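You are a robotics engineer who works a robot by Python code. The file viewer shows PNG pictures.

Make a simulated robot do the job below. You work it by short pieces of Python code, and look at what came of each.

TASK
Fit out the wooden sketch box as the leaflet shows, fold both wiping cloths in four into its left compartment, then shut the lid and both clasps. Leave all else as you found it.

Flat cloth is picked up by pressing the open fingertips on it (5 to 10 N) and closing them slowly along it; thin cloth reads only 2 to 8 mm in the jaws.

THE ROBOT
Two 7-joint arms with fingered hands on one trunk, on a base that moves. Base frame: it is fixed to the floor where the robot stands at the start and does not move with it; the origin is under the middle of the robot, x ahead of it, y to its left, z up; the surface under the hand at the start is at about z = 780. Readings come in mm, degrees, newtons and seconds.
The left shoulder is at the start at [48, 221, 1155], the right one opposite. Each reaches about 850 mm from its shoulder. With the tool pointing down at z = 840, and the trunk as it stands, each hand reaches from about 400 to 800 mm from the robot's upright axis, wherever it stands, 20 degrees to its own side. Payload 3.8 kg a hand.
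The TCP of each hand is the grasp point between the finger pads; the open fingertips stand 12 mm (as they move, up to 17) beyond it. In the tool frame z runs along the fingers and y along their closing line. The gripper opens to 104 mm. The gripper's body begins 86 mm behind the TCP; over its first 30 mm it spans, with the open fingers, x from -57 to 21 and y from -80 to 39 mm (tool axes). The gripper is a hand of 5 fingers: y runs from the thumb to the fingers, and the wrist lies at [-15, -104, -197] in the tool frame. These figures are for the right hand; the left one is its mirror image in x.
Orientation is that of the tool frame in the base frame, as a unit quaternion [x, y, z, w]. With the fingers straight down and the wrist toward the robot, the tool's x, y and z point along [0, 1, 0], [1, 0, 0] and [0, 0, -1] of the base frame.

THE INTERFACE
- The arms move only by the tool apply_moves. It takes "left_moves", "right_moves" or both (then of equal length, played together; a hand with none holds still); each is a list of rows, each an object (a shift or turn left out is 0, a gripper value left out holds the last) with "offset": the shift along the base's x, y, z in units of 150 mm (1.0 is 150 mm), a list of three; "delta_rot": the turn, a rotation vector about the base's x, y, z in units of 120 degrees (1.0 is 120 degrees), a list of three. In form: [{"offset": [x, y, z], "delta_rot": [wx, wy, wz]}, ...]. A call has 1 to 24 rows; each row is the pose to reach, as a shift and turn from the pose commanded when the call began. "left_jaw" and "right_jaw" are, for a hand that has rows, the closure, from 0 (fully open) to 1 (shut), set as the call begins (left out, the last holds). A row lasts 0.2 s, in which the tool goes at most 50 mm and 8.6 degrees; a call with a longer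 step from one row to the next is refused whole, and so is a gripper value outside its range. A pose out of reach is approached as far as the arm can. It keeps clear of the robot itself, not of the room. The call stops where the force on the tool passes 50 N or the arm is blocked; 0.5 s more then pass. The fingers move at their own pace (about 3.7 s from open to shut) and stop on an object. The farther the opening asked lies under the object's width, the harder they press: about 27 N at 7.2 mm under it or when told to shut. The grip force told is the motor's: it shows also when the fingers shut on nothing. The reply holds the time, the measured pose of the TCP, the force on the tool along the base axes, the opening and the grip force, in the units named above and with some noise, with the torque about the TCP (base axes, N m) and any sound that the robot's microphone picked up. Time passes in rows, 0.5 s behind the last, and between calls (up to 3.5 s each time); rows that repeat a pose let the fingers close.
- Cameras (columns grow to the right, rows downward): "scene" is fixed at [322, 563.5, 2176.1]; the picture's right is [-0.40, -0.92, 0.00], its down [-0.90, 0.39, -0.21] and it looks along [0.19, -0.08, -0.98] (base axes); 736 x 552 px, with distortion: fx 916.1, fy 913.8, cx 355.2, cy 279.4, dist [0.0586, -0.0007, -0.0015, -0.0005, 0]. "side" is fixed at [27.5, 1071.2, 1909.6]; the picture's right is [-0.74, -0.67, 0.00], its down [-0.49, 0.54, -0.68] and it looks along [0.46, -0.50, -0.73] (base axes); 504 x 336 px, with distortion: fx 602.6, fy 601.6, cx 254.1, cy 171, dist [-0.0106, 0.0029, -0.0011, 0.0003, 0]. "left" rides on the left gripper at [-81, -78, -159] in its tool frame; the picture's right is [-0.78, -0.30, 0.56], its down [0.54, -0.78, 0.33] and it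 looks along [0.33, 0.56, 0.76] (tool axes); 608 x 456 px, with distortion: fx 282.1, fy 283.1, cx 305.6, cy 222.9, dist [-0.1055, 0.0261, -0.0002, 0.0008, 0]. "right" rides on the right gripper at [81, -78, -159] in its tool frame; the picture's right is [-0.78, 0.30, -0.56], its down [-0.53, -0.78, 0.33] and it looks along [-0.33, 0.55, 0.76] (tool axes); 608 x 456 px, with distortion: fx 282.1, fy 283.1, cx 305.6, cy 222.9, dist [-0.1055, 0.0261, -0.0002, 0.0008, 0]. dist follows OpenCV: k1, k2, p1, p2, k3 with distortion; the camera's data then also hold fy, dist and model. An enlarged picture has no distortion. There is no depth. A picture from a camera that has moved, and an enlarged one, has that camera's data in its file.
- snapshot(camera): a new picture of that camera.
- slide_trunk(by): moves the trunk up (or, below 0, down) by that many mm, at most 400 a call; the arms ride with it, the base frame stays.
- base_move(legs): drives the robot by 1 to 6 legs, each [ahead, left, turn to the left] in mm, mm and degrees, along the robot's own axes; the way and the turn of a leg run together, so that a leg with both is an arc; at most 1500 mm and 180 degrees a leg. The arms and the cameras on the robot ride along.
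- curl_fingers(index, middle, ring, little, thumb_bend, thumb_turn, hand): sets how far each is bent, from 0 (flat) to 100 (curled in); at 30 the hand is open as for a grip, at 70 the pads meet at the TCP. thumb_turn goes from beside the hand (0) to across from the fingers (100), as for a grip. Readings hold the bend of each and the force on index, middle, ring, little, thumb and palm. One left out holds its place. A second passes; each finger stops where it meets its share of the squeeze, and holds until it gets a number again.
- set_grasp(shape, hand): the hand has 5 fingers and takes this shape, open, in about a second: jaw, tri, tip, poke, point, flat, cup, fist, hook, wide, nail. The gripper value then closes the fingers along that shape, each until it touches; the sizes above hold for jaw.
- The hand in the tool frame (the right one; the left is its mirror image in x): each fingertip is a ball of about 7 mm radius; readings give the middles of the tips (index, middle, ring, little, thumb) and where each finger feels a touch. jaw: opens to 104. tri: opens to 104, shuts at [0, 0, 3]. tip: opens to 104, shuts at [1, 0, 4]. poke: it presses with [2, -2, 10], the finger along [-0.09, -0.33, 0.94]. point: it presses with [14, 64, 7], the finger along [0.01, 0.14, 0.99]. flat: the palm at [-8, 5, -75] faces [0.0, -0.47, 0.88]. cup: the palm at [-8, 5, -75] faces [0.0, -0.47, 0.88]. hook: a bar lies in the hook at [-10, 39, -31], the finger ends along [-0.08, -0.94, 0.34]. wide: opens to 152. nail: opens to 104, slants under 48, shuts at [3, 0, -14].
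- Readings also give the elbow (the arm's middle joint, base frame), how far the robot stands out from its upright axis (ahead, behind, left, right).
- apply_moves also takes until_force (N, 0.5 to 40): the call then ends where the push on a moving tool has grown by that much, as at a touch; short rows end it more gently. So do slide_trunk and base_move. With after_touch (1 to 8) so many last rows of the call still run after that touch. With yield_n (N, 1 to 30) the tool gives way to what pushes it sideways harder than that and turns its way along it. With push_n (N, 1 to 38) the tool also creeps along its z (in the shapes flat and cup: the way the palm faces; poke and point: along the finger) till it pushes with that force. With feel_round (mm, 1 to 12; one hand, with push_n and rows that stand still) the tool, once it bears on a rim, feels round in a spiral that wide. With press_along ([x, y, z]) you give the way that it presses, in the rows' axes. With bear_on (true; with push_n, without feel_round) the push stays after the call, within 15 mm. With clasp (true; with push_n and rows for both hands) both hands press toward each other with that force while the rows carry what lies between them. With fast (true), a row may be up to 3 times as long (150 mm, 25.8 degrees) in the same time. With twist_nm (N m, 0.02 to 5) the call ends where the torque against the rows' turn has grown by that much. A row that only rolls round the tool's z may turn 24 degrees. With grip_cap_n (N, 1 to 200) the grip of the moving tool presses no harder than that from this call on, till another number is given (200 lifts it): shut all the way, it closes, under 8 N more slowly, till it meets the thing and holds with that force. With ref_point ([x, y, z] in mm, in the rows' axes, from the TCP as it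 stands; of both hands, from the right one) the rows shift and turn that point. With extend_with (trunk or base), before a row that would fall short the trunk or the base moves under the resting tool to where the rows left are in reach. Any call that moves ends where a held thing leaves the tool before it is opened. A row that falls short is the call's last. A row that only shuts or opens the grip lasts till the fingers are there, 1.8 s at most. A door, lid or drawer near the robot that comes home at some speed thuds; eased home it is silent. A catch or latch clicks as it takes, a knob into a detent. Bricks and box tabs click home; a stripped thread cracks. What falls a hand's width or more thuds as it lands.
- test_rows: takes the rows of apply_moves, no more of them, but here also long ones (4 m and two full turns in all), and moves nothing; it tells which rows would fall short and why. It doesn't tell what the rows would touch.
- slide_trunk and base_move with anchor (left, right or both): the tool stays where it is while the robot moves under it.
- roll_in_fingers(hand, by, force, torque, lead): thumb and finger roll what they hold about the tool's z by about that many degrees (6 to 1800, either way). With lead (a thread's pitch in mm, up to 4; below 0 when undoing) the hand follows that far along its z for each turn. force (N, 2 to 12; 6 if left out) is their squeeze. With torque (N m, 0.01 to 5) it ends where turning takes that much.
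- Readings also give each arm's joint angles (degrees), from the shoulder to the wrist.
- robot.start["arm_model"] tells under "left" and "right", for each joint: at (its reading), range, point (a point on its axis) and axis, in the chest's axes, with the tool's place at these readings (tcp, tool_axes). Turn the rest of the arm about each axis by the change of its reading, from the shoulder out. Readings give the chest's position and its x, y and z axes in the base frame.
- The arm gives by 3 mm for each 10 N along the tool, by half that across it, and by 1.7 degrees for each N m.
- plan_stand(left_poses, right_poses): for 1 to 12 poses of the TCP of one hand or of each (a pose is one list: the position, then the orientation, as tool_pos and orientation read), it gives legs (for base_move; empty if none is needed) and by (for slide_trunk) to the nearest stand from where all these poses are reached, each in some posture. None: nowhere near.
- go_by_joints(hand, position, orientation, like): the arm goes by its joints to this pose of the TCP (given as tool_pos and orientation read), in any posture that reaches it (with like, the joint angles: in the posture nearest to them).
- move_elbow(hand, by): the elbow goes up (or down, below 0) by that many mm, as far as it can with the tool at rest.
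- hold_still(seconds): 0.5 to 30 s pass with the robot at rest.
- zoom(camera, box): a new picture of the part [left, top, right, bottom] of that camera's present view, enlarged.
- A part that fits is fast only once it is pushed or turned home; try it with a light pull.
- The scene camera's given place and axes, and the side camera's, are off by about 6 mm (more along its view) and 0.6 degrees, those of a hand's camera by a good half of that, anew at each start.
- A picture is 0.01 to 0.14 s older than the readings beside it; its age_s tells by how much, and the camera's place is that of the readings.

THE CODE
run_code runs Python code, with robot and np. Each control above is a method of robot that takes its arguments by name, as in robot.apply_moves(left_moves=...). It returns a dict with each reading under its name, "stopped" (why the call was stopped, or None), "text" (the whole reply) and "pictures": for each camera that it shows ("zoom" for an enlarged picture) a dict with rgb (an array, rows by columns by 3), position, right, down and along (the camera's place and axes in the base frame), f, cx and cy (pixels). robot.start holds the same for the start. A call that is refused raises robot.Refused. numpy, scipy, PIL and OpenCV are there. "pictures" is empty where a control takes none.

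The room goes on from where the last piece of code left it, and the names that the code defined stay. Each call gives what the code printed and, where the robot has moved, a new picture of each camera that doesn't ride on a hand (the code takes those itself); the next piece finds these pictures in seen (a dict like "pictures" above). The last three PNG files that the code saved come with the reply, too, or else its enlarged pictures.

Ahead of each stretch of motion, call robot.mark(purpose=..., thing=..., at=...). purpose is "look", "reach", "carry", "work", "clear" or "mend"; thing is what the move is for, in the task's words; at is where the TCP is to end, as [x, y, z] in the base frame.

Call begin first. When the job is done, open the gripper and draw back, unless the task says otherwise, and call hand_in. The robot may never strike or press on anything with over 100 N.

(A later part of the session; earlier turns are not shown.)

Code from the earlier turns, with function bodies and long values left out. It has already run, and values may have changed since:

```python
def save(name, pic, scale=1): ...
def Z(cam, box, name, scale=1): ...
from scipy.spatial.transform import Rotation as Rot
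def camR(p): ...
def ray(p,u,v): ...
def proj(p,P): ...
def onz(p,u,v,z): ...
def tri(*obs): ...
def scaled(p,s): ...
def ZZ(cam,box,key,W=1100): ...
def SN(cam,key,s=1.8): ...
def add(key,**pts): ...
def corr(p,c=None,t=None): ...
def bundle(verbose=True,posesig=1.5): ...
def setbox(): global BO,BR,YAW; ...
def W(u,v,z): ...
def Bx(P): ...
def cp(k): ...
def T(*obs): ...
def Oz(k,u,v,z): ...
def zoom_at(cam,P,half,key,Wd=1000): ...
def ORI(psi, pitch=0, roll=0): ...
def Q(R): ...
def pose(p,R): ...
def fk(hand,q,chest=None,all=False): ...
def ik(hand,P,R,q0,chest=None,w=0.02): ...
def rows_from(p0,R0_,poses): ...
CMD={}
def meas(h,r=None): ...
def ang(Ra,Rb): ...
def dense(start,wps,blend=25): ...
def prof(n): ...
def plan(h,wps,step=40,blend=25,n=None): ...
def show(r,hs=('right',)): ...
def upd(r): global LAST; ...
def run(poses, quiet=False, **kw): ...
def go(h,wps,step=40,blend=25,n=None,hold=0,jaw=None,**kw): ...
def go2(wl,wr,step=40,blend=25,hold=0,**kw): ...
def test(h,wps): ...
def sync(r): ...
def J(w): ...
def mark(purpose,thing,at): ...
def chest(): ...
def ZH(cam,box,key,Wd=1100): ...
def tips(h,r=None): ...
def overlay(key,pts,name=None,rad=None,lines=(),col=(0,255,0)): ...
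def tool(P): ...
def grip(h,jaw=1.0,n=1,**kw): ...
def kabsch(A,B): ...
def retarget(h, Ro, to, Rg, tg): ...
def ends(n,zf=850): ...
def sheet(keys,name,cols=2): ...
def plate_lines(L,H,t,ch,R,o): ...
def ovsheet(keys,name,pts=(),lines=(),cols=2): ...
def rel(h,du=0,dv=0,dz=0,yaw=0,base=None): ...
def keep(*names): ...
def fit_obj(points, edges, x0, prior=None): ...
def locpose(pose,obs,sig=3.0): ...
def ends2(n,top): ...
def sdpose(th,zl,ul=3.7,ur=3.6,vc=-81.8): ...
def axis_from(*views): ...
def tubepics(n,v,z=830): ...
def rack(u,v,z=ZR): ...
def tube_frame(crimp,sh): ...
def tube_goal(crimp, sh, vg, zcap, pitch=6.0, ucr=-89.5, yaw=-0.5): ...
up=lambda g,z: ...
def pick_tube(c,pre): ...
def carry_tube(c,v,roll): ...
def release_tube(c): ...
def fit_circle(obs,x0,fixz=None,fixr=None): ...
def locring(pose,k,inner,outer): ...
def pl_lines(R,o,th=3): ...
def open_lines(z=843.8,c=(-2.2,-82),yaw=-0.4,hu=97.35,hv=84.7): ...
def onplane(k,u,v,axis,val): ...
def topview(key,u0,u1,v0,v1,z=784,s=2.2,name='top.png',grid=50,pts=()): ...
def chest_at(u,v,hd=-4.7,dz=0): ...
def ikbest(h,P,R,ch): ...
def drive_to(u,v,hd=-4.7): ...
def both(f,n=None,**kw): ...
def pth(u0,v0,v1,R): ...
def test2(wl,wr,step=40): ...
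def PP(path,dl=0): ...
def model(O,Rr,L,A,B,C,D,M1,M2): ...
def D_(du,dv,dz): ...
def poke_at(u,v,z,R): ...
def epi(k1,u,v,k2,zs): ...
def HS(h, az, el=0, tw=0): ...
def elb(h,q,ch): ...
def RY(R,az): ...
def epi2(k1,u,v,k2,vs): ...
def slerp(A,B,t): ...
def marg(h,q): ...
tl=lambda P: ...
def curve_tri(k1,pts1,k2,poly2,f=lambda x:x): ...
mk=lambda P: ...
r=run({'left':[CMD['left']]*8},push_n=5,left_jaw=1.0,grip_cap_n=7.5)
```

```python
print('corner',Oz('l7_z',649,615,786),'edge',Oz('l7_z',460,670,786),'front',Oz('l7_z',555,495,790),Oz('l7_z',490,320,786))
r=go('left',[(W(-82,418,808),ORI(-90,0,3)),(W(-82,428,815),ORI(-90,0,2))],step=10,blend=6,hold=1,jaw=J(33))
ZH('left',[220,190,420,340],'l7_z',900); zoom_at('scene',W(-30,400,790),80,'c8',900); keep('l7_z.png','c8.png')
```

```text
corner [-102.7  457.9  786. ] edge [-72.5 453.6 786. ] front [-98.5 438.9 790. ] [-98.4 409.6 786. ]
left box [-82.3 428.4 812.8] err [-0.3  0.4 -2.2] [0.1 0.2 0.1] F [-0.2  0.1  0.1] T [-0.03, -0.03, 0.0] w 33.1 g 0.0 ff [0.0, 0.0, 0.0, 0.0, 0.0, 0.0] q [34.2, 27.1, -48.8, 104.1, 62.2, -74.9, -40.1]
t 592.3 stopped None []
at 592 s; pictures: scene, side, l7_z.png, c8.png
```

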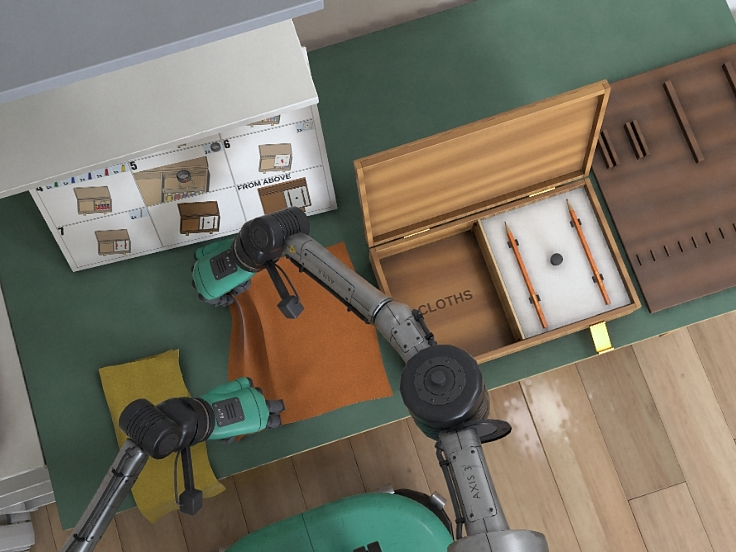

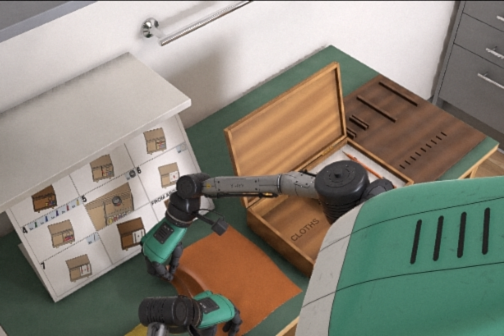

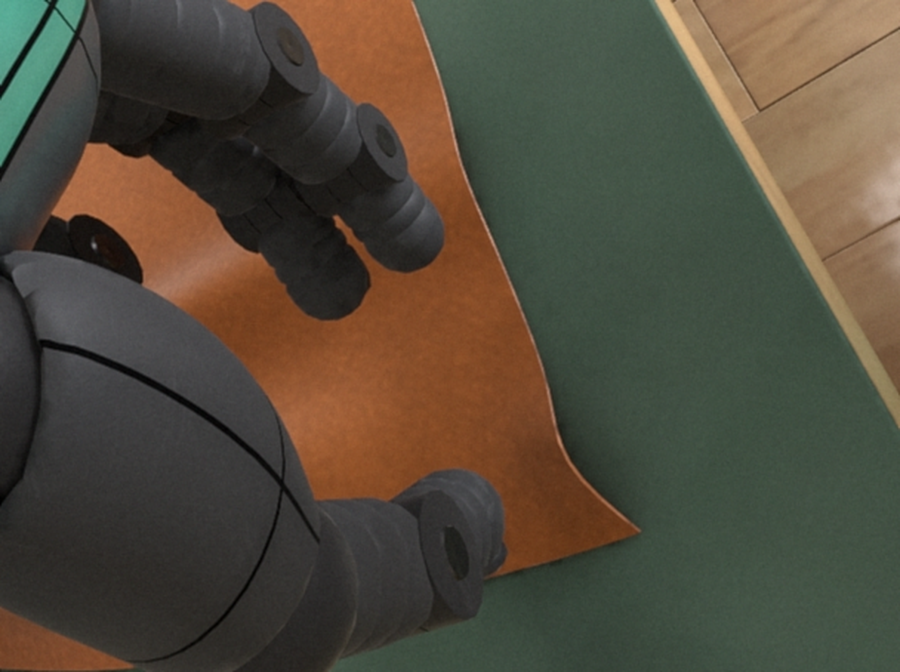

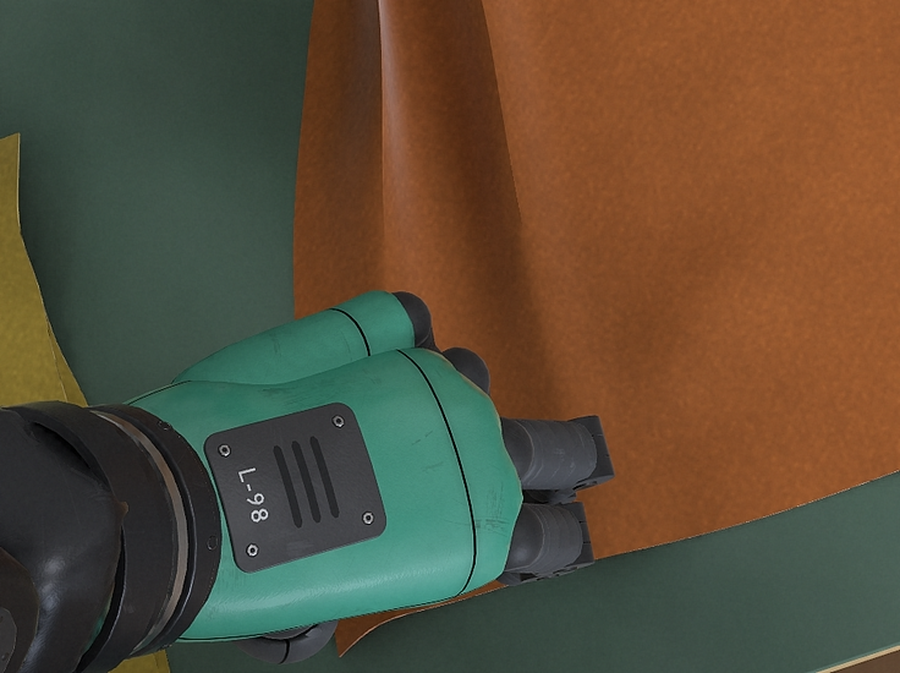

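```python
r=go('left',[(W(-79,425,797),ORI(-90,0,1.8))],step=9,jaw=J(28))
r=run({'left':[CMD['left']]*5},push_n=7)
```

```text
left box [-79.1 426.4 795.4] err [-0.   1.4 -1.6] [0.3 0.2 0.1] F [-0.3  0.4  0.3] T [-0.05, -0.05, 0.02] w 25.7 g 0.0 ff [0.1, 0.0, 0.0, 0.1, 0.0, 0.0] q [33.7, 26.2, -49.6, 101.2, 61.5, -73.1, -42.0]
t 593.4 stopped None []
left box [-79.3 425.6 791.5] err [0. 0. 0.] [0. 0. 0.] F [-0.8  1.9  7.3] T [-0.16, 0.0, 0.01] w 26.1 g 0.1 ff [0.0, 0.1, 0.0, 0.0, 0.0, 0.1] q [33.4, 26.2, -49.6, 100.7, 61.8, -72.3, -42.8]
t 594.8 stopped None []
at 595 s; pictures: scene, side
```

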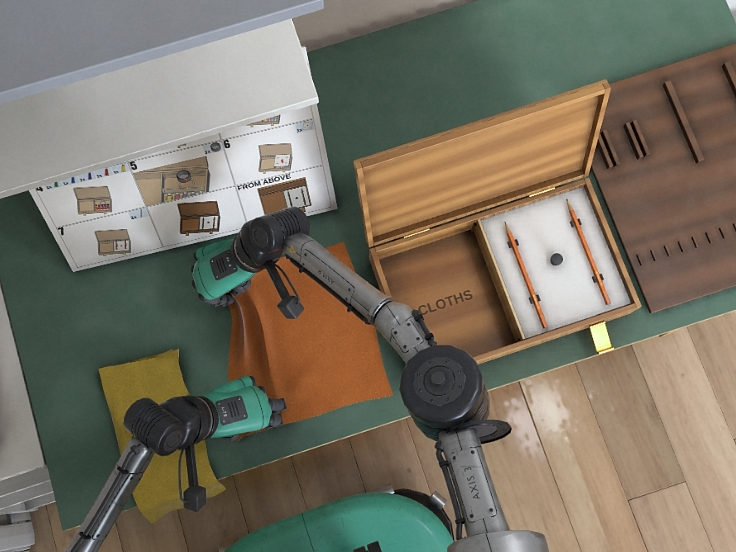

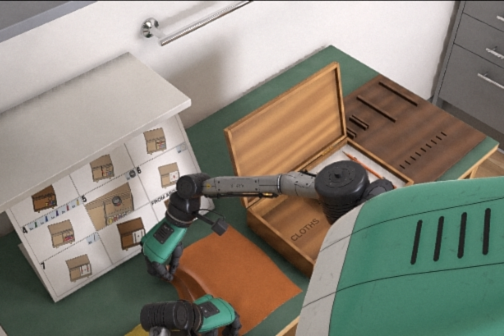

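```python
p,R=CMD['left']
def lever(r,base=(-0.045,0.35,0.2)):
    T_=r['left_ft_torque']; F=r['left_wrist_force']; return 1000*((T_[0]-base[0])-0.011*(F[1]-base[1]))/(F[2]-base[2])
R1=Rot.from_rotvec(BR@np.array([np.radians(-1.6),0,0])).as_matrix()@R
r=run({'left':[(p,R1)]*4},push_n=7); print(lever(r))
```

```text
left box [-79.1 425.6 791.5] err [0. 0. 0.] [0. 0. 0.] F [-0.9  0.9  6.8] T [-0.04, -0.06, 0.03] w 29.2 g 0.1 ff [0.0, 0.0, 0.0, 0.1, 0.5, 0.0] q [32.7, 26.6, -49.0, 100.8, 62.8, -71.3, -43.9]
t 596.1 stopped None []
-0.15909090909090945
at 596 s; pictures: scene, side
```

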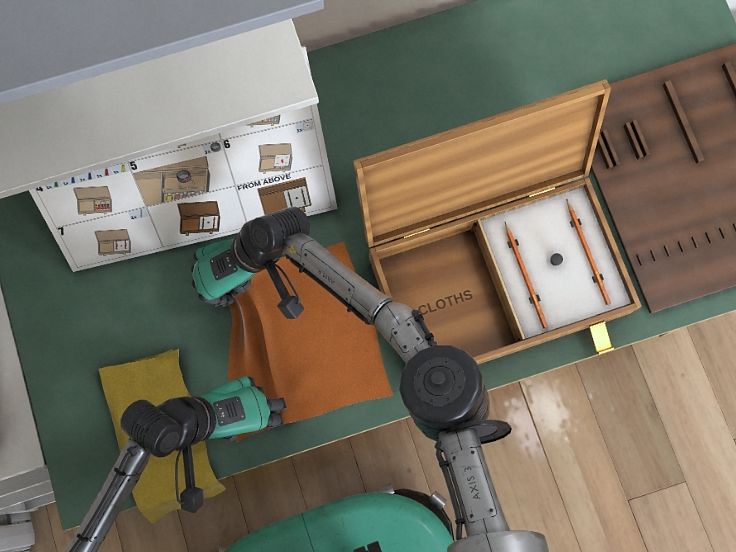

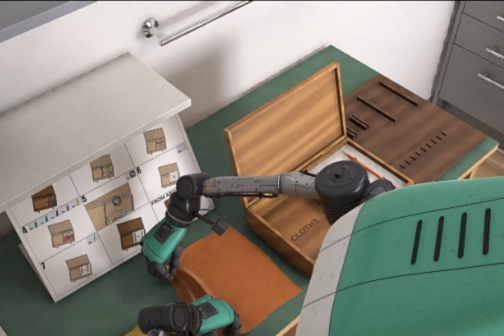

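```python
r=run({'left':[CMD['left']]*8},push_n=6,left_jaw=1.0,grip_cap_n=7.5)
print(r['left_fingertips'],r['right_fingertips'])
ZH('left',[220,190,420,340],'l7_z',900); keep('l7_z.png')
```

```text
left box [-78.5 424.9 792. ] err [0. 0. 0.] [0. 0. 0.] F [-0.6 -0.5  5.6] T [0.0, -0.05, 0.02] w 0.0 g 6.9 ff [0.0, 0.0, 0.1, 0.1, 0.5, 0.0] q [32.7, 26.5, -48.9, 100.7, 62.9, -71.3, -44.0]
t 599.5 stopped None []
[[-9.4, 0.9, 4.1], [8.7, 3.5, 4.5], [24.1, -4.2, -66.3], [36.7, -5.0, -69.7], [-0.3, -8.3, 3.0]] [[10.0, 1.7, 4.2], [-9.0, 1.8, 5.6], [-24.7, -4.2, -66.3], [-36.5, -5.8, -70.2], [-1.3, -11.1, 4.5]]
at 600 s; pictures: scene, side, l7_z.png
```

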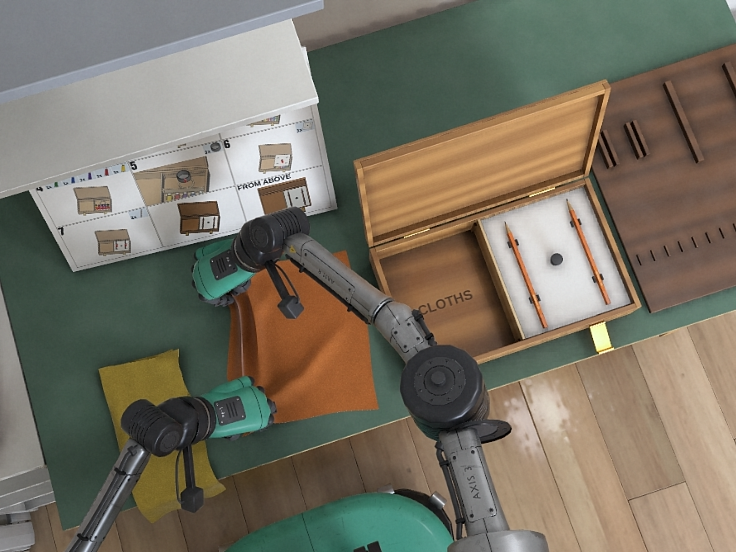

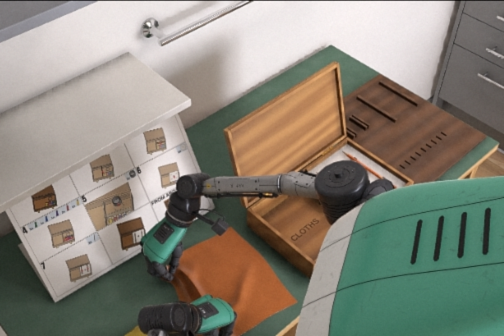

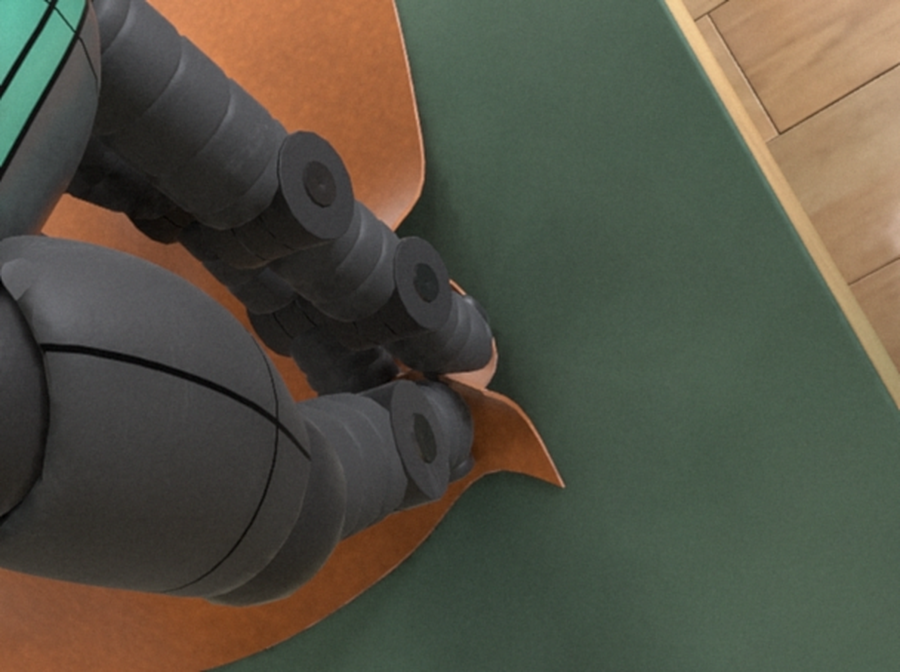

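```python
mark('work','orange wiping cloth',W(45,420,1075))
r=go2([(W(-80,422,806),ORI(-90)),(W(-88,415,860),ORI(-90))],[(W(114,400,806),ORI(90)),(W(106,408,860),ORI(90))],step=13,blend=10,hold=0,grip_cap_n=11)
print(r['left_fingertips'],r['right_fingertips'])
ZH('right',[140,170,400,365],'r7_z',900); ZH('left',[220,170,480,365],'l7_z',900); keep('r7_z.png','l7_z.png')
```

```text
left box [-87.8 416.1 856.3] err [ 0.3  1.1 -3.7] [0.2 0.2 0.1] F [-0.4  0.5  0. ] T [-0.08, -0.08, 0.04] w 0.0 g 11.0 ff [0.0, 0.1, 0.0, 0.1, 0.0, 0.0] q [36.4, 26.7, -47.4, 108.9, 63.9, -78.2, -35.5]
right box [106.7 407.2 857.5] err [ 0.6 -0.8 -2.5] [0.1 0.2 0. ] F [ 0.1 -0.4 -0.3] T [0.05, 0.05, -0.01] w 0.0 g 10.7 ff [0.0, 0.1, 0.0, 0.0, 0.0, 0.0] q [85.7, 20.1, -99.2, 55.2, -54.6, 56.1, 111.1]
t 601.5 stopped None []
[[-8.4, 0.8, 4.1], [8.4, 2.2, 4.0], [24.1, -4.2, -66.3], [36.7, -5.0, -69.7], [1.0, -8.7, 2.8]] [[10.0, 1.7, 4.2], [-12.2, 0.4, 3.6], [-24.7, -4.2, -66.3], [-36.5, -5.8, -70.2], [-0.1, -8.8, 2.4]]
at 602 s; pictures: scene, side, r7_z.png, l7_z.png
```

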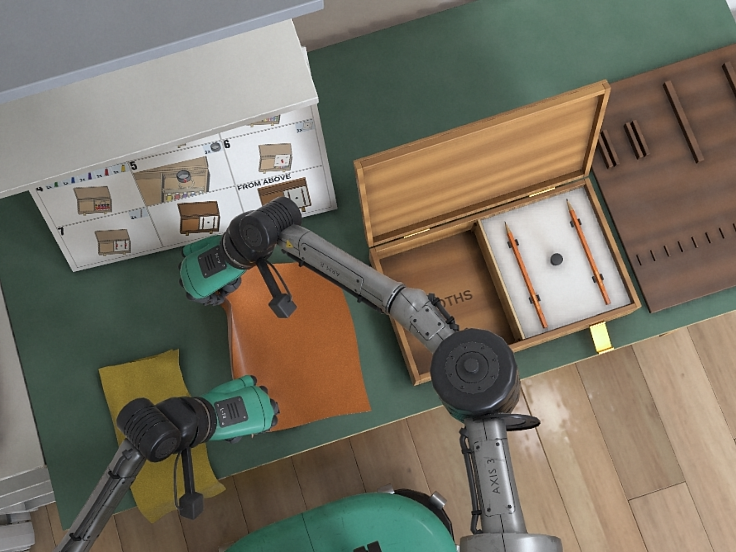

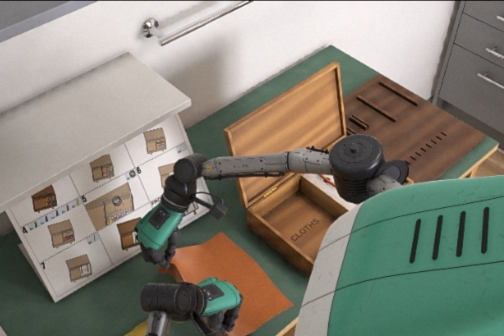

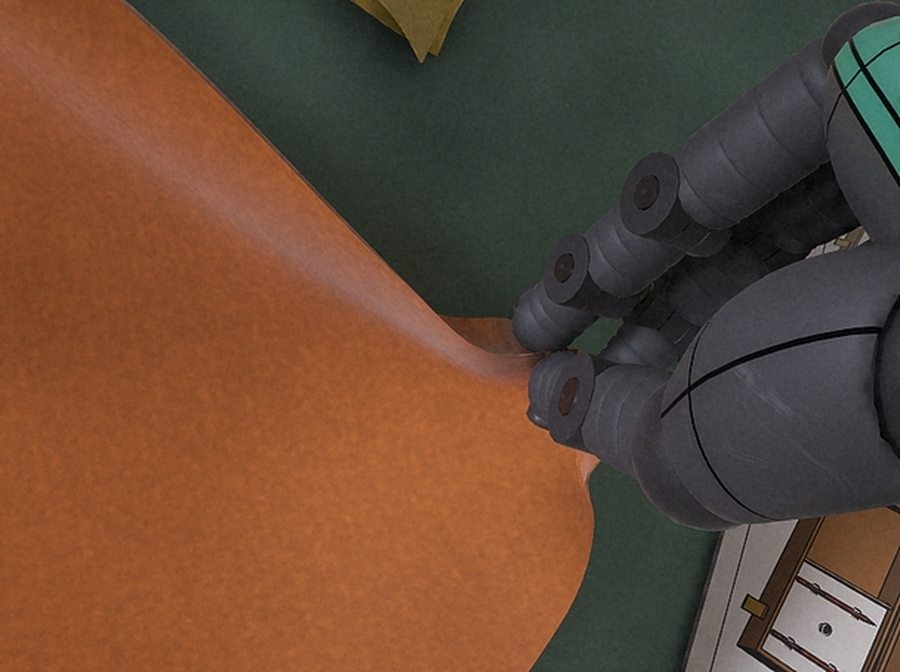

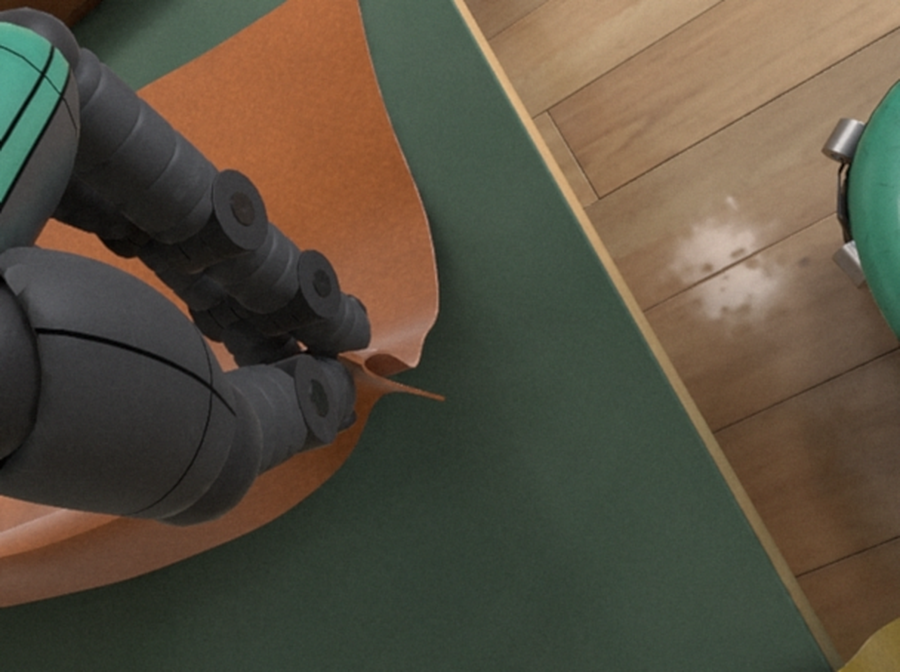

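```python
wl=[(W(-110,425,950),ORI(-90)),(W(-154,440,1045),ORI(-90))]; wr=[(W(88,423,950),ORI(90)),(W(48,440,1045),ORI(90))]
r=go2(wl,wr,step=20,hold=3)
print(r['left_fingertips'],r['right_fingertips'])
zoom_at('scene',W(-50,440,930),150,'c8',1000); ZH('right',[60,170,380,410],'r7_z',1000); ZH('left',[230,170,510,380],'l7_z',1000); keep('c8.png','r7_z.png','l7_z.png')
```

```text
left box [-153.6  441.3 1041.3] err [ 0.5  1.2 -3.7] [0.2 0.1 0.2] F [1.2 0.  0.2] T [-0.04, -0.04, -0.01] w 0.0 g 11.1 ff [0.2, 0.0, 0.1, 0.0, 0.0, 0.0] q [49.5, 27.8, -36.0, 130.1, 79.5, -97.7, -11.5]
right box [  47.8  439.1 1042.2] err [-0.3 -0.9 -2.8] [0.1 0.2 0. ] F [-0.9 -0.2 -0.4] T [0.06, 0.09, -0.01] w 0.0 g 11.4 ff [0.1, 0.1, 0.0, 0.1, 0.0, 0.1] q [105.6, 29.1, -97.3, 80.9, -55.4, 61.1, 135.2]
t 604.6 stopped None []
[[-8.4, 0.8, 4.1], [8.4, 2.2, 4.0], [24.1, -4.2, -66.3], [36.7, -5.0, -69.7], [1.0, -8.7, 2.8]] [[10.0, 1.7, 4.2], [-12.2, 0.4, 3.6], [-24.7, -4.2, -66.3], [-37.5, -4.9, -70.6], [-0.1, -8.8, 2.4]]
at 606 s; pictures: scene, side, c8.png, r7_z.png, l7_z.png
```

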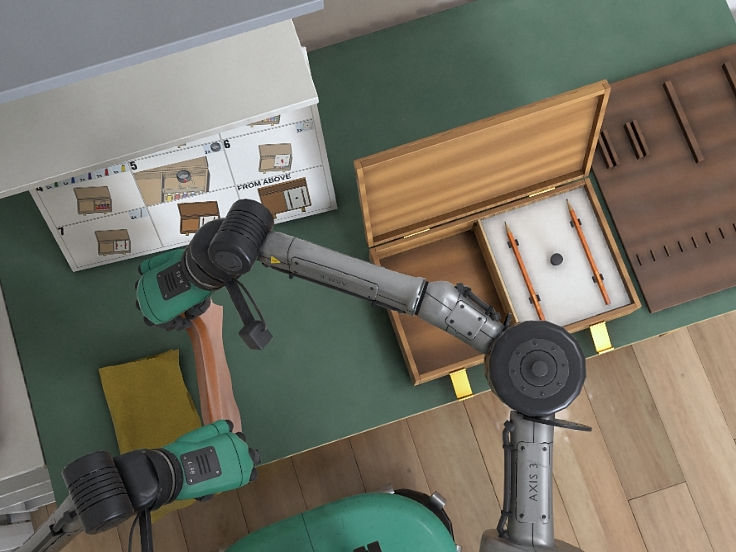

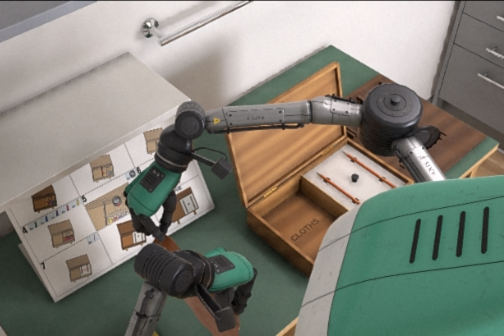

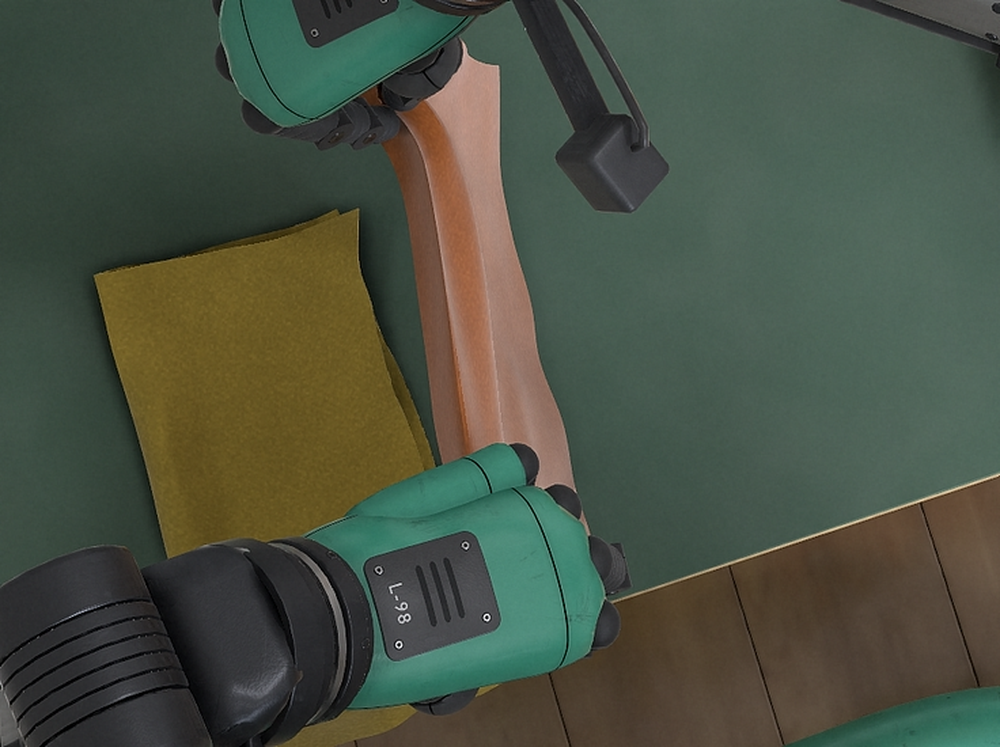

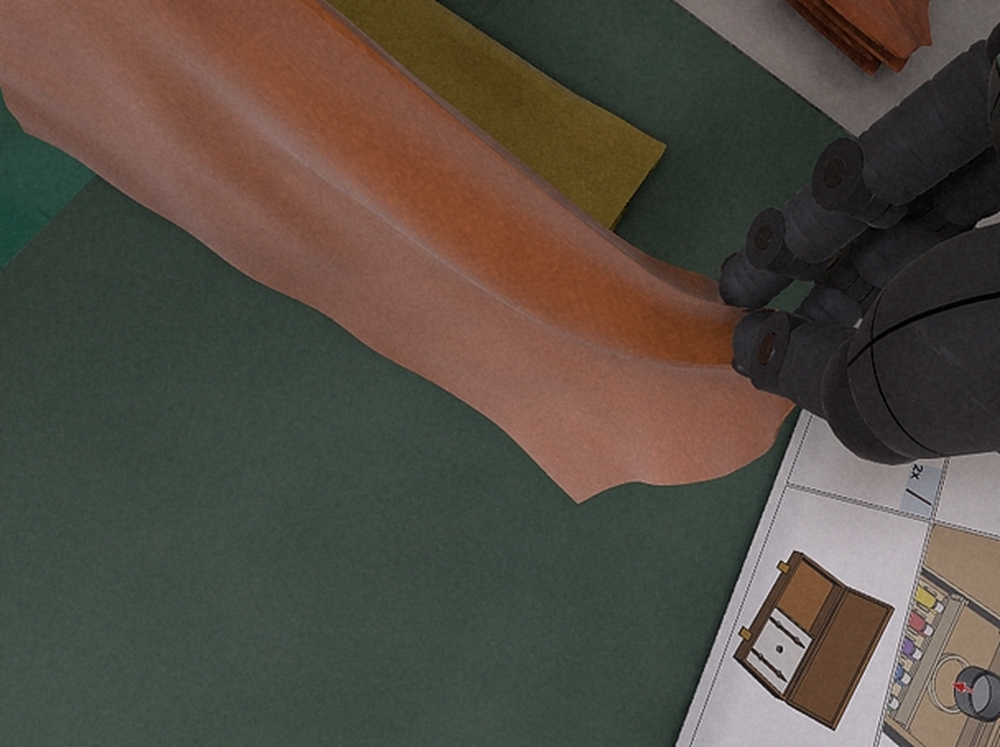

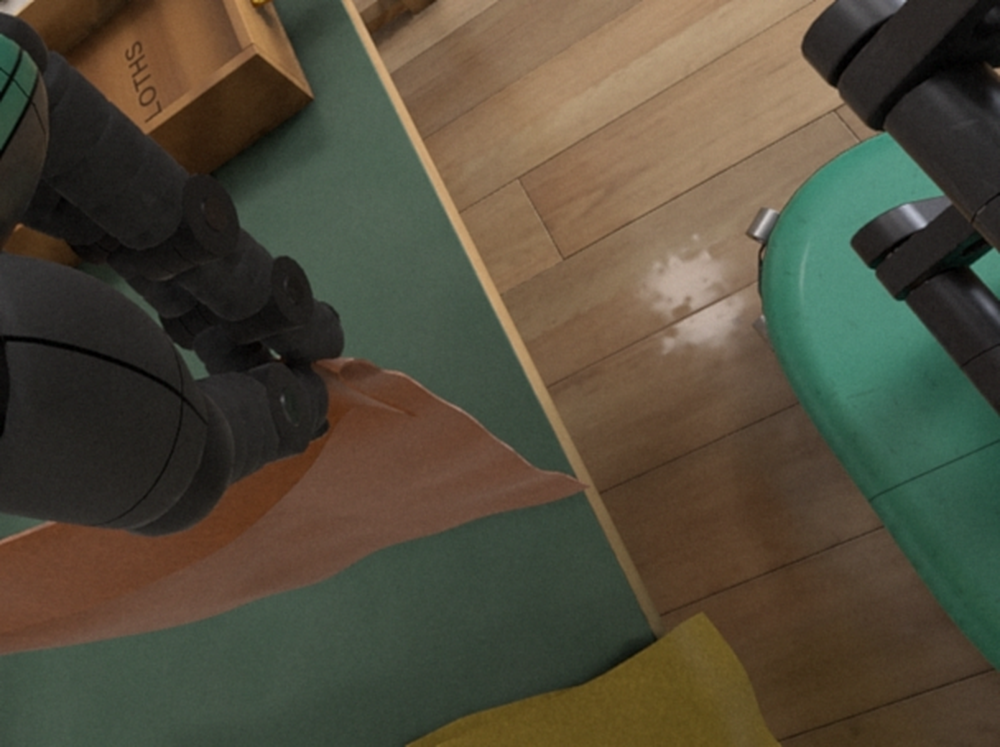

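```python
print('far',T(('c8',499,65),('r7_z',578,503)))
print('near',T(('l7_z',588,487),('r7_z',22,130)))
print('mid',T(('c8',535,330),('r7_z',300,305),('l7_z',290,588)))
SN('left','l7',1.6); keep('l7.png')
```

```text
far (array([ 92.1, 409.9, 846.3]), [0.8, 0.8])
near (array([-155.8,  449.4,  829.1]), [0.6, 0.6])
mid (array([-33.8, 433.9, 850.1]), [10.0, 10.2, 7.4])
at 607 s; pictures: l7.png
```

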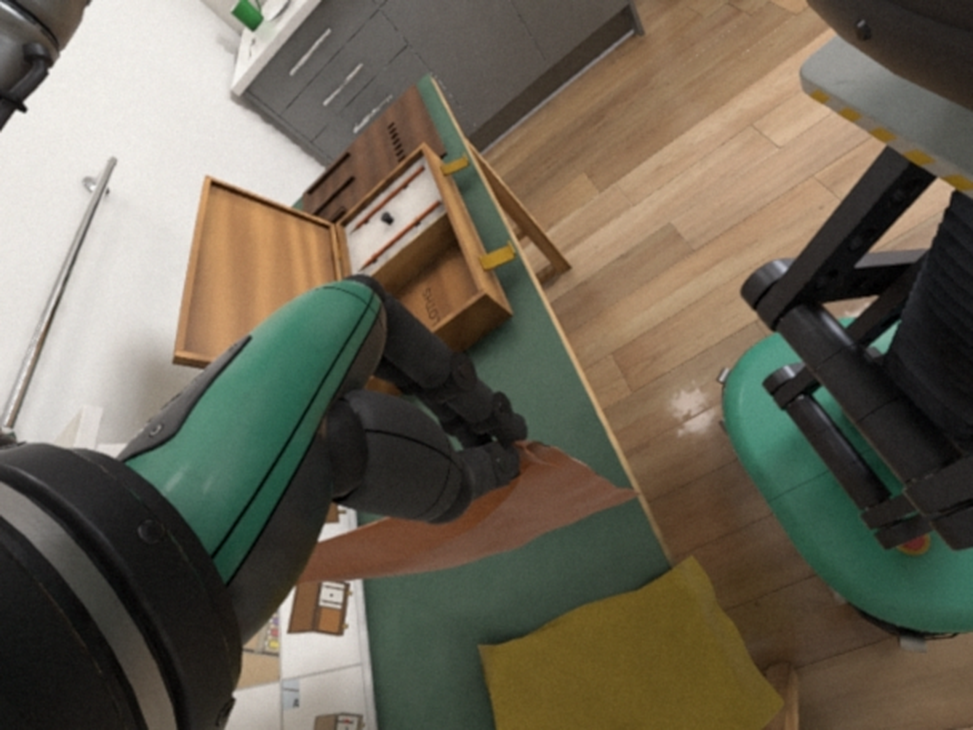

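```python
uL,uR=-160,40
mk=lambda P:([(W(uL,v,z),ORI(-90,0,ro)) for v,z,ro,dz in P],[(W(uR,v,z+dz),ORI(90,0,ro)) for v,z,ro,dz in P])
path=[(440,1004,0,-14),(398,981,3,-14),(338,936,5,-14),(268,896,0,-12)]
ret=[(300,880,-8,-10),(345,850,-12,-5),(380,820,-10,0),(385,803,-8,0)]
wl,wr=mk(path+ret)
n=24; a=plan('left',wl,16,25,n); b=plan('right',wr,16,25,n)
t=robot.test_rows(left_moves=rows_from(*CMD['left'],a),right_moves=rows_from(*CMD['right'],b))['text']; print(t)
if t.startswith('every row'):
    mark('work','orange wiping cloth',W(uR,268,884))
    r=go2(*mk(path),step=15,hold=1)
    print(r['left_fingertips'],r['right_fingertips'])
    zoom_at('scene',W(-50,340,800),150,'c8',1000); zoom_at('side',W(-50,340,820),100,'s8',1000); ZH('left',[230,170,560,420],'l7_z',1000); keep('c8.png','s8.png','l7_z.png')
```

```text
every row is in reach
left fingertips at the last pose, as now bent (base frame): [[374.0, 657.0, 796.0], [390.0, 655.0, 796.0], [408.0, 669.0, 865.0], [420.0, 669.0, 868.0], [383.0, 666.0, 796.0]]
right fingertips at the last pose, as now bent (base frame): [[571.0, 641.0, 796.0], [593.0, 638.0, 797.0], [607.0, 642.0, 866.0], [619.0, 641.0, 871.0], [580.0, 630.0, 799.0]]
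left box [-159.8  269.   892.6] err [ 0.3  1.  -3.4] [0.4 0.2 0.1] F [ 1.  -0.1  0.5] T [0.01, -0.09, 0.01] w 0.0 g 11.1 ff [0.0, 0.0, 0.1, 0.1, 0.0, 0.0] q [43.7, 7.6, -62.8, 107.8, 50.5, -79.1, -13.6]
right box [ 40.4 267.1 880.9] err [ 0.4 -0.9 -3.1] [ 0.3  0.6 -0.2] F [-1.5  0.1 -0.1] T [0.0, 0.03, -0.04] w 0.0 g 11.6 ff [0.0, 0.0, 0.0, 0.0, 0.0, 0.0] q [89.9, 49.9, -101.5, 83.7, -55.3, 56.8, 109.7]
t 610.9 stopped None []
[[-8.4, 0.8, 4.1], [8.4, 2.2, 4.0], [24.1, -4.2, -66.3], [36.7, -5.0, -69.7], [1.0, -8.7, 2.8]] [[10.0, 1.7, 4.2], [-12.2, 0.4, 3.6], [-24.7, -4.2, -66.3], [-37.5, -4.9, -70.6], [-0.1, -8.8, 2.4]]
at 611 s; pictures: scene, side, c8.png, s8.png, l7_z.png
```

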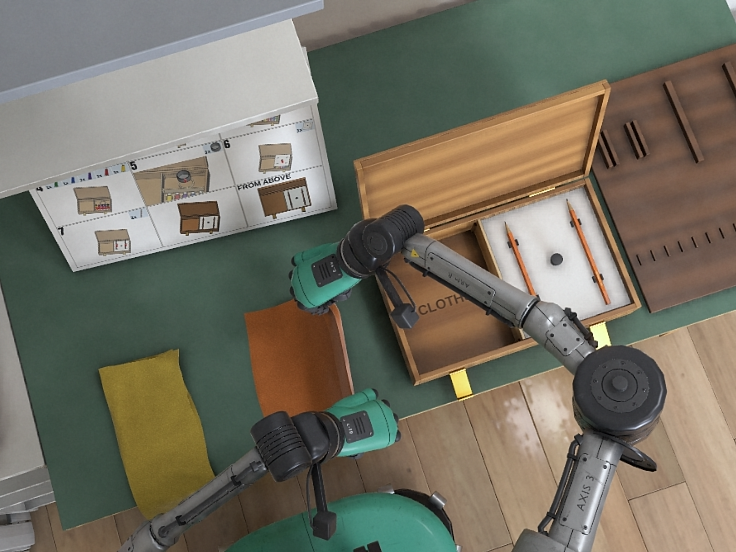

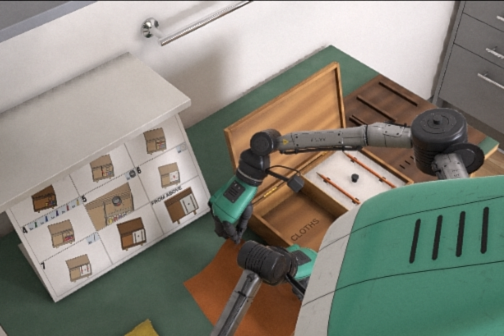

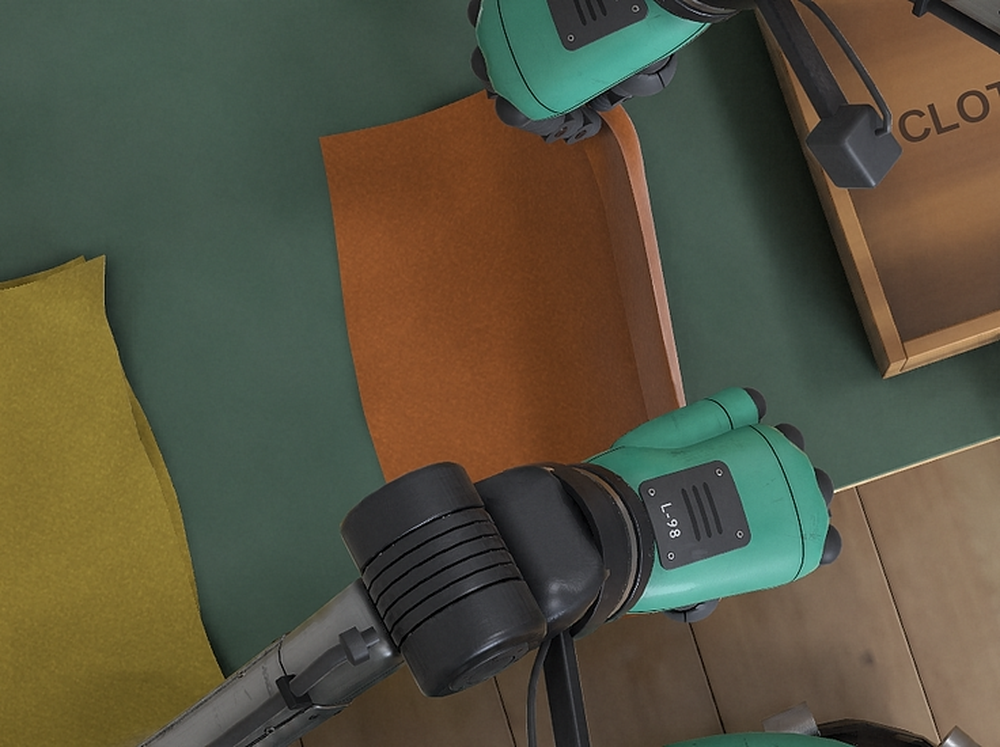

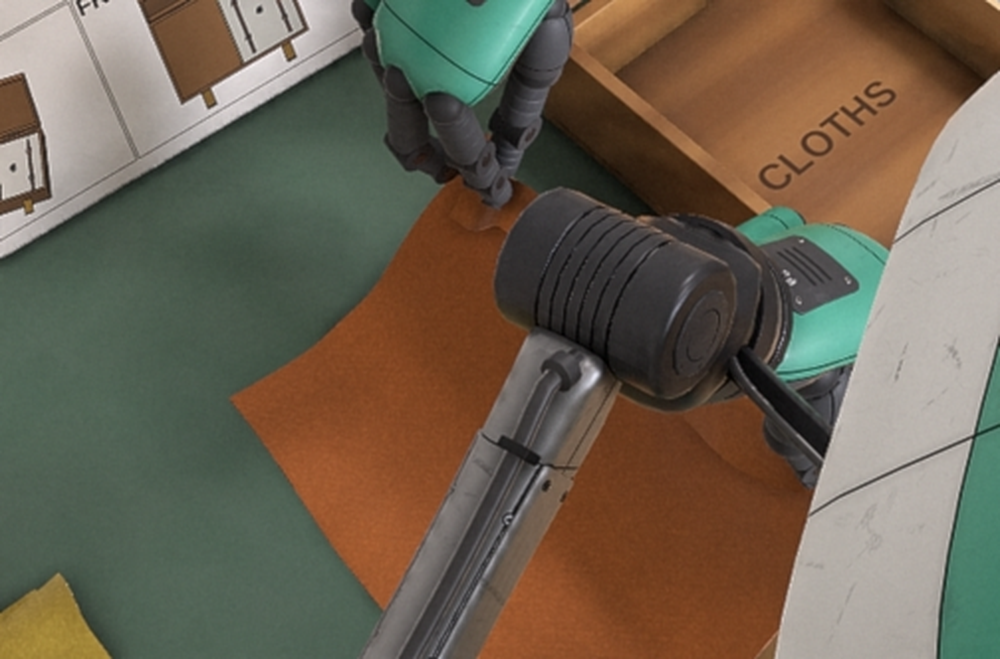

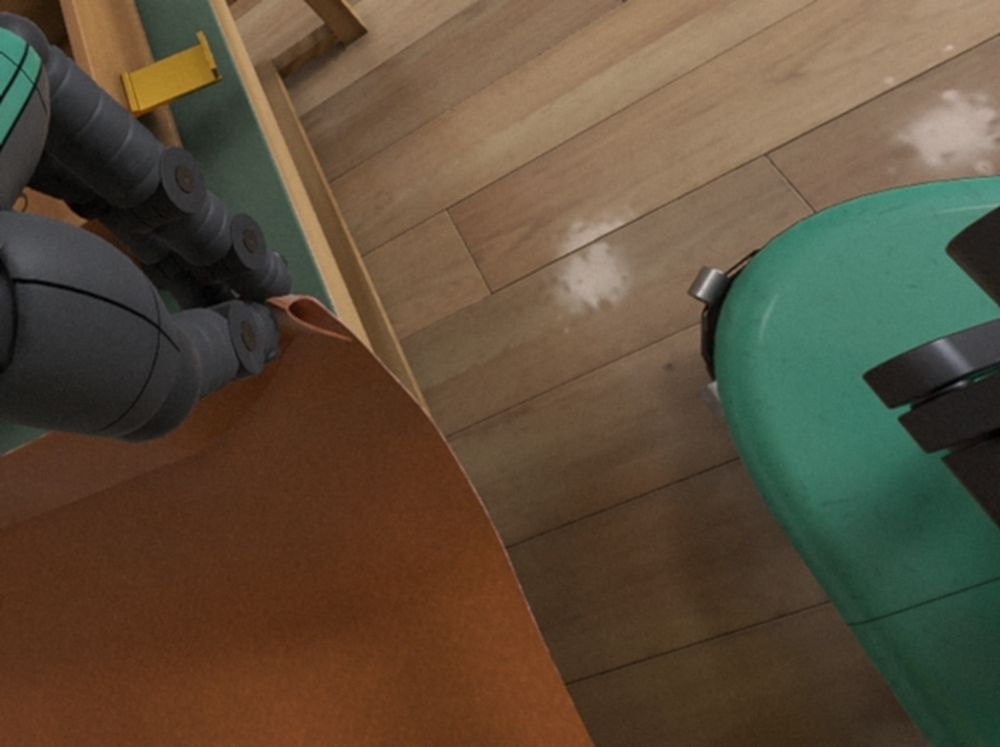

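```python
for p in [(320,137),(335,230),(348,330),(365,420),(385,480),(420,115),(485,92)]: print(p,Oz('c8',*p,786))
print(T(('c8',320,137),('s8',230,398)))
curve_tri('s8',[(452,215),(480,230),(690,425),(730,462),(770,483)],'c8',[(570,120),(590,155),(603,210),(620,290),(635,360),(650,420),(665,480),(690,560)])
SN('left','l7',1.6); keep('l7.png')
```

```text
(320, 137) [ 83.4 385.  786. ]
(335, 230) [ 39.7 391.4 786. ]
(348, 330) [ -6.1 399.6 786. ]
(365, 420) [-47.7 404.5 786. ]
(385, 480) [-76.3 404.1 786. ]
(420, 115) [ 78.3 338.  786. ]
(485, 92) [ 78.9 306.1 786. ]
(array([ 84.1, 385.1, 782.6]), [0.1, 0.1])
(452, 215) [ 44.3 277.4 856.8] [5.3, 5.3]
(480, 230) [ 39.  273.3 848.6] [0.2, 0.2]
(690, 425) [-102.2  283.4  864.4] [0.1, 0.1]
(730, 462) [-125.7  284.7  865.4] [0.5, 0.5]
(770, 483) [-148.5  285.4  877.5] [0.3, 0.3]
at 611 s; pictures: l7.png
```

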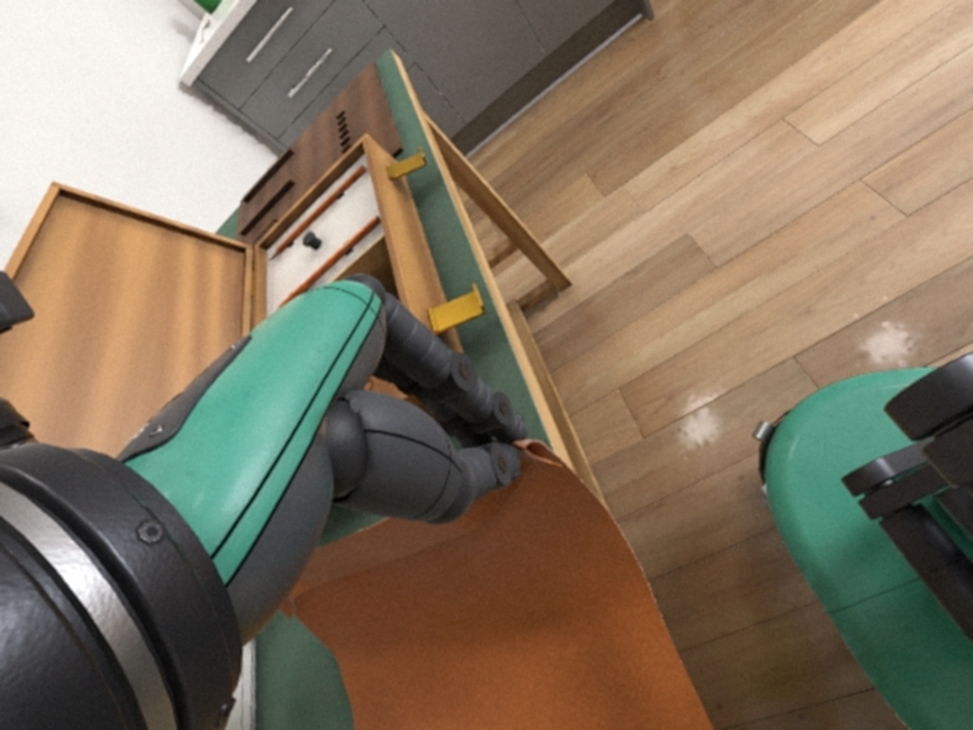

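```python
wl=[(W(-155,302,878),ORI(-90,0,4)),(W(-147,343,852),ORI(-90,0,10)),(W(-143,368,822),ORI(-90,0,15))]
wr=[(W(44,292,868),ORI(90,0,4)),(W(51,325,847),ORI(90,0,10)),(W(55,345,822),ORI(90,0,15))]
mark('work','orange wiping cloth',W(55,345,803))
r=go2(wl,wr,step=14,hold=1)
zoom_at('scene',W(-50,340,800),120,'c8',1000); zoom_at('side',W(-30,350,810),80,'s8',1000); ZH('left',[230,170,510,380],'l7_z',1000); keep('c8.png','s8.png','l7_z.png')
```

```text
left box [-142.6  369.2  818.2] err [ 0.5  1.2 -3.8] [0.4 0.1 0.1] F [ 1.2 -0.2  0.3] T [-0.06, -0.09, -0.01] w 0.0 g 11.0 ff [0.0, 0.0, 0.1, 0.0, 0.0, 0.0] q [43.0, 18.2, -65.8, 107.3, 49.9, -83.9, -18.3]
right box [ 55.2 344.4 819.4] err [ 0.2 -0.6 -2.6] [-0.   0.3 -0. ] F [-1.8  0.1  0. ] T [0.03, 0.02, -0.05] w 0.0 g 11.2 ff [0.0, 0.0, 0.0, 0.0, 0.0, 0.0] q [74.3, 39.2, -93.0, 69.7, -43.0, 51.4, 93.1]
t 613.6 stopped None []
at 614 s; pictures: scene, side, c8.png, s8.png, l7_z.png
```

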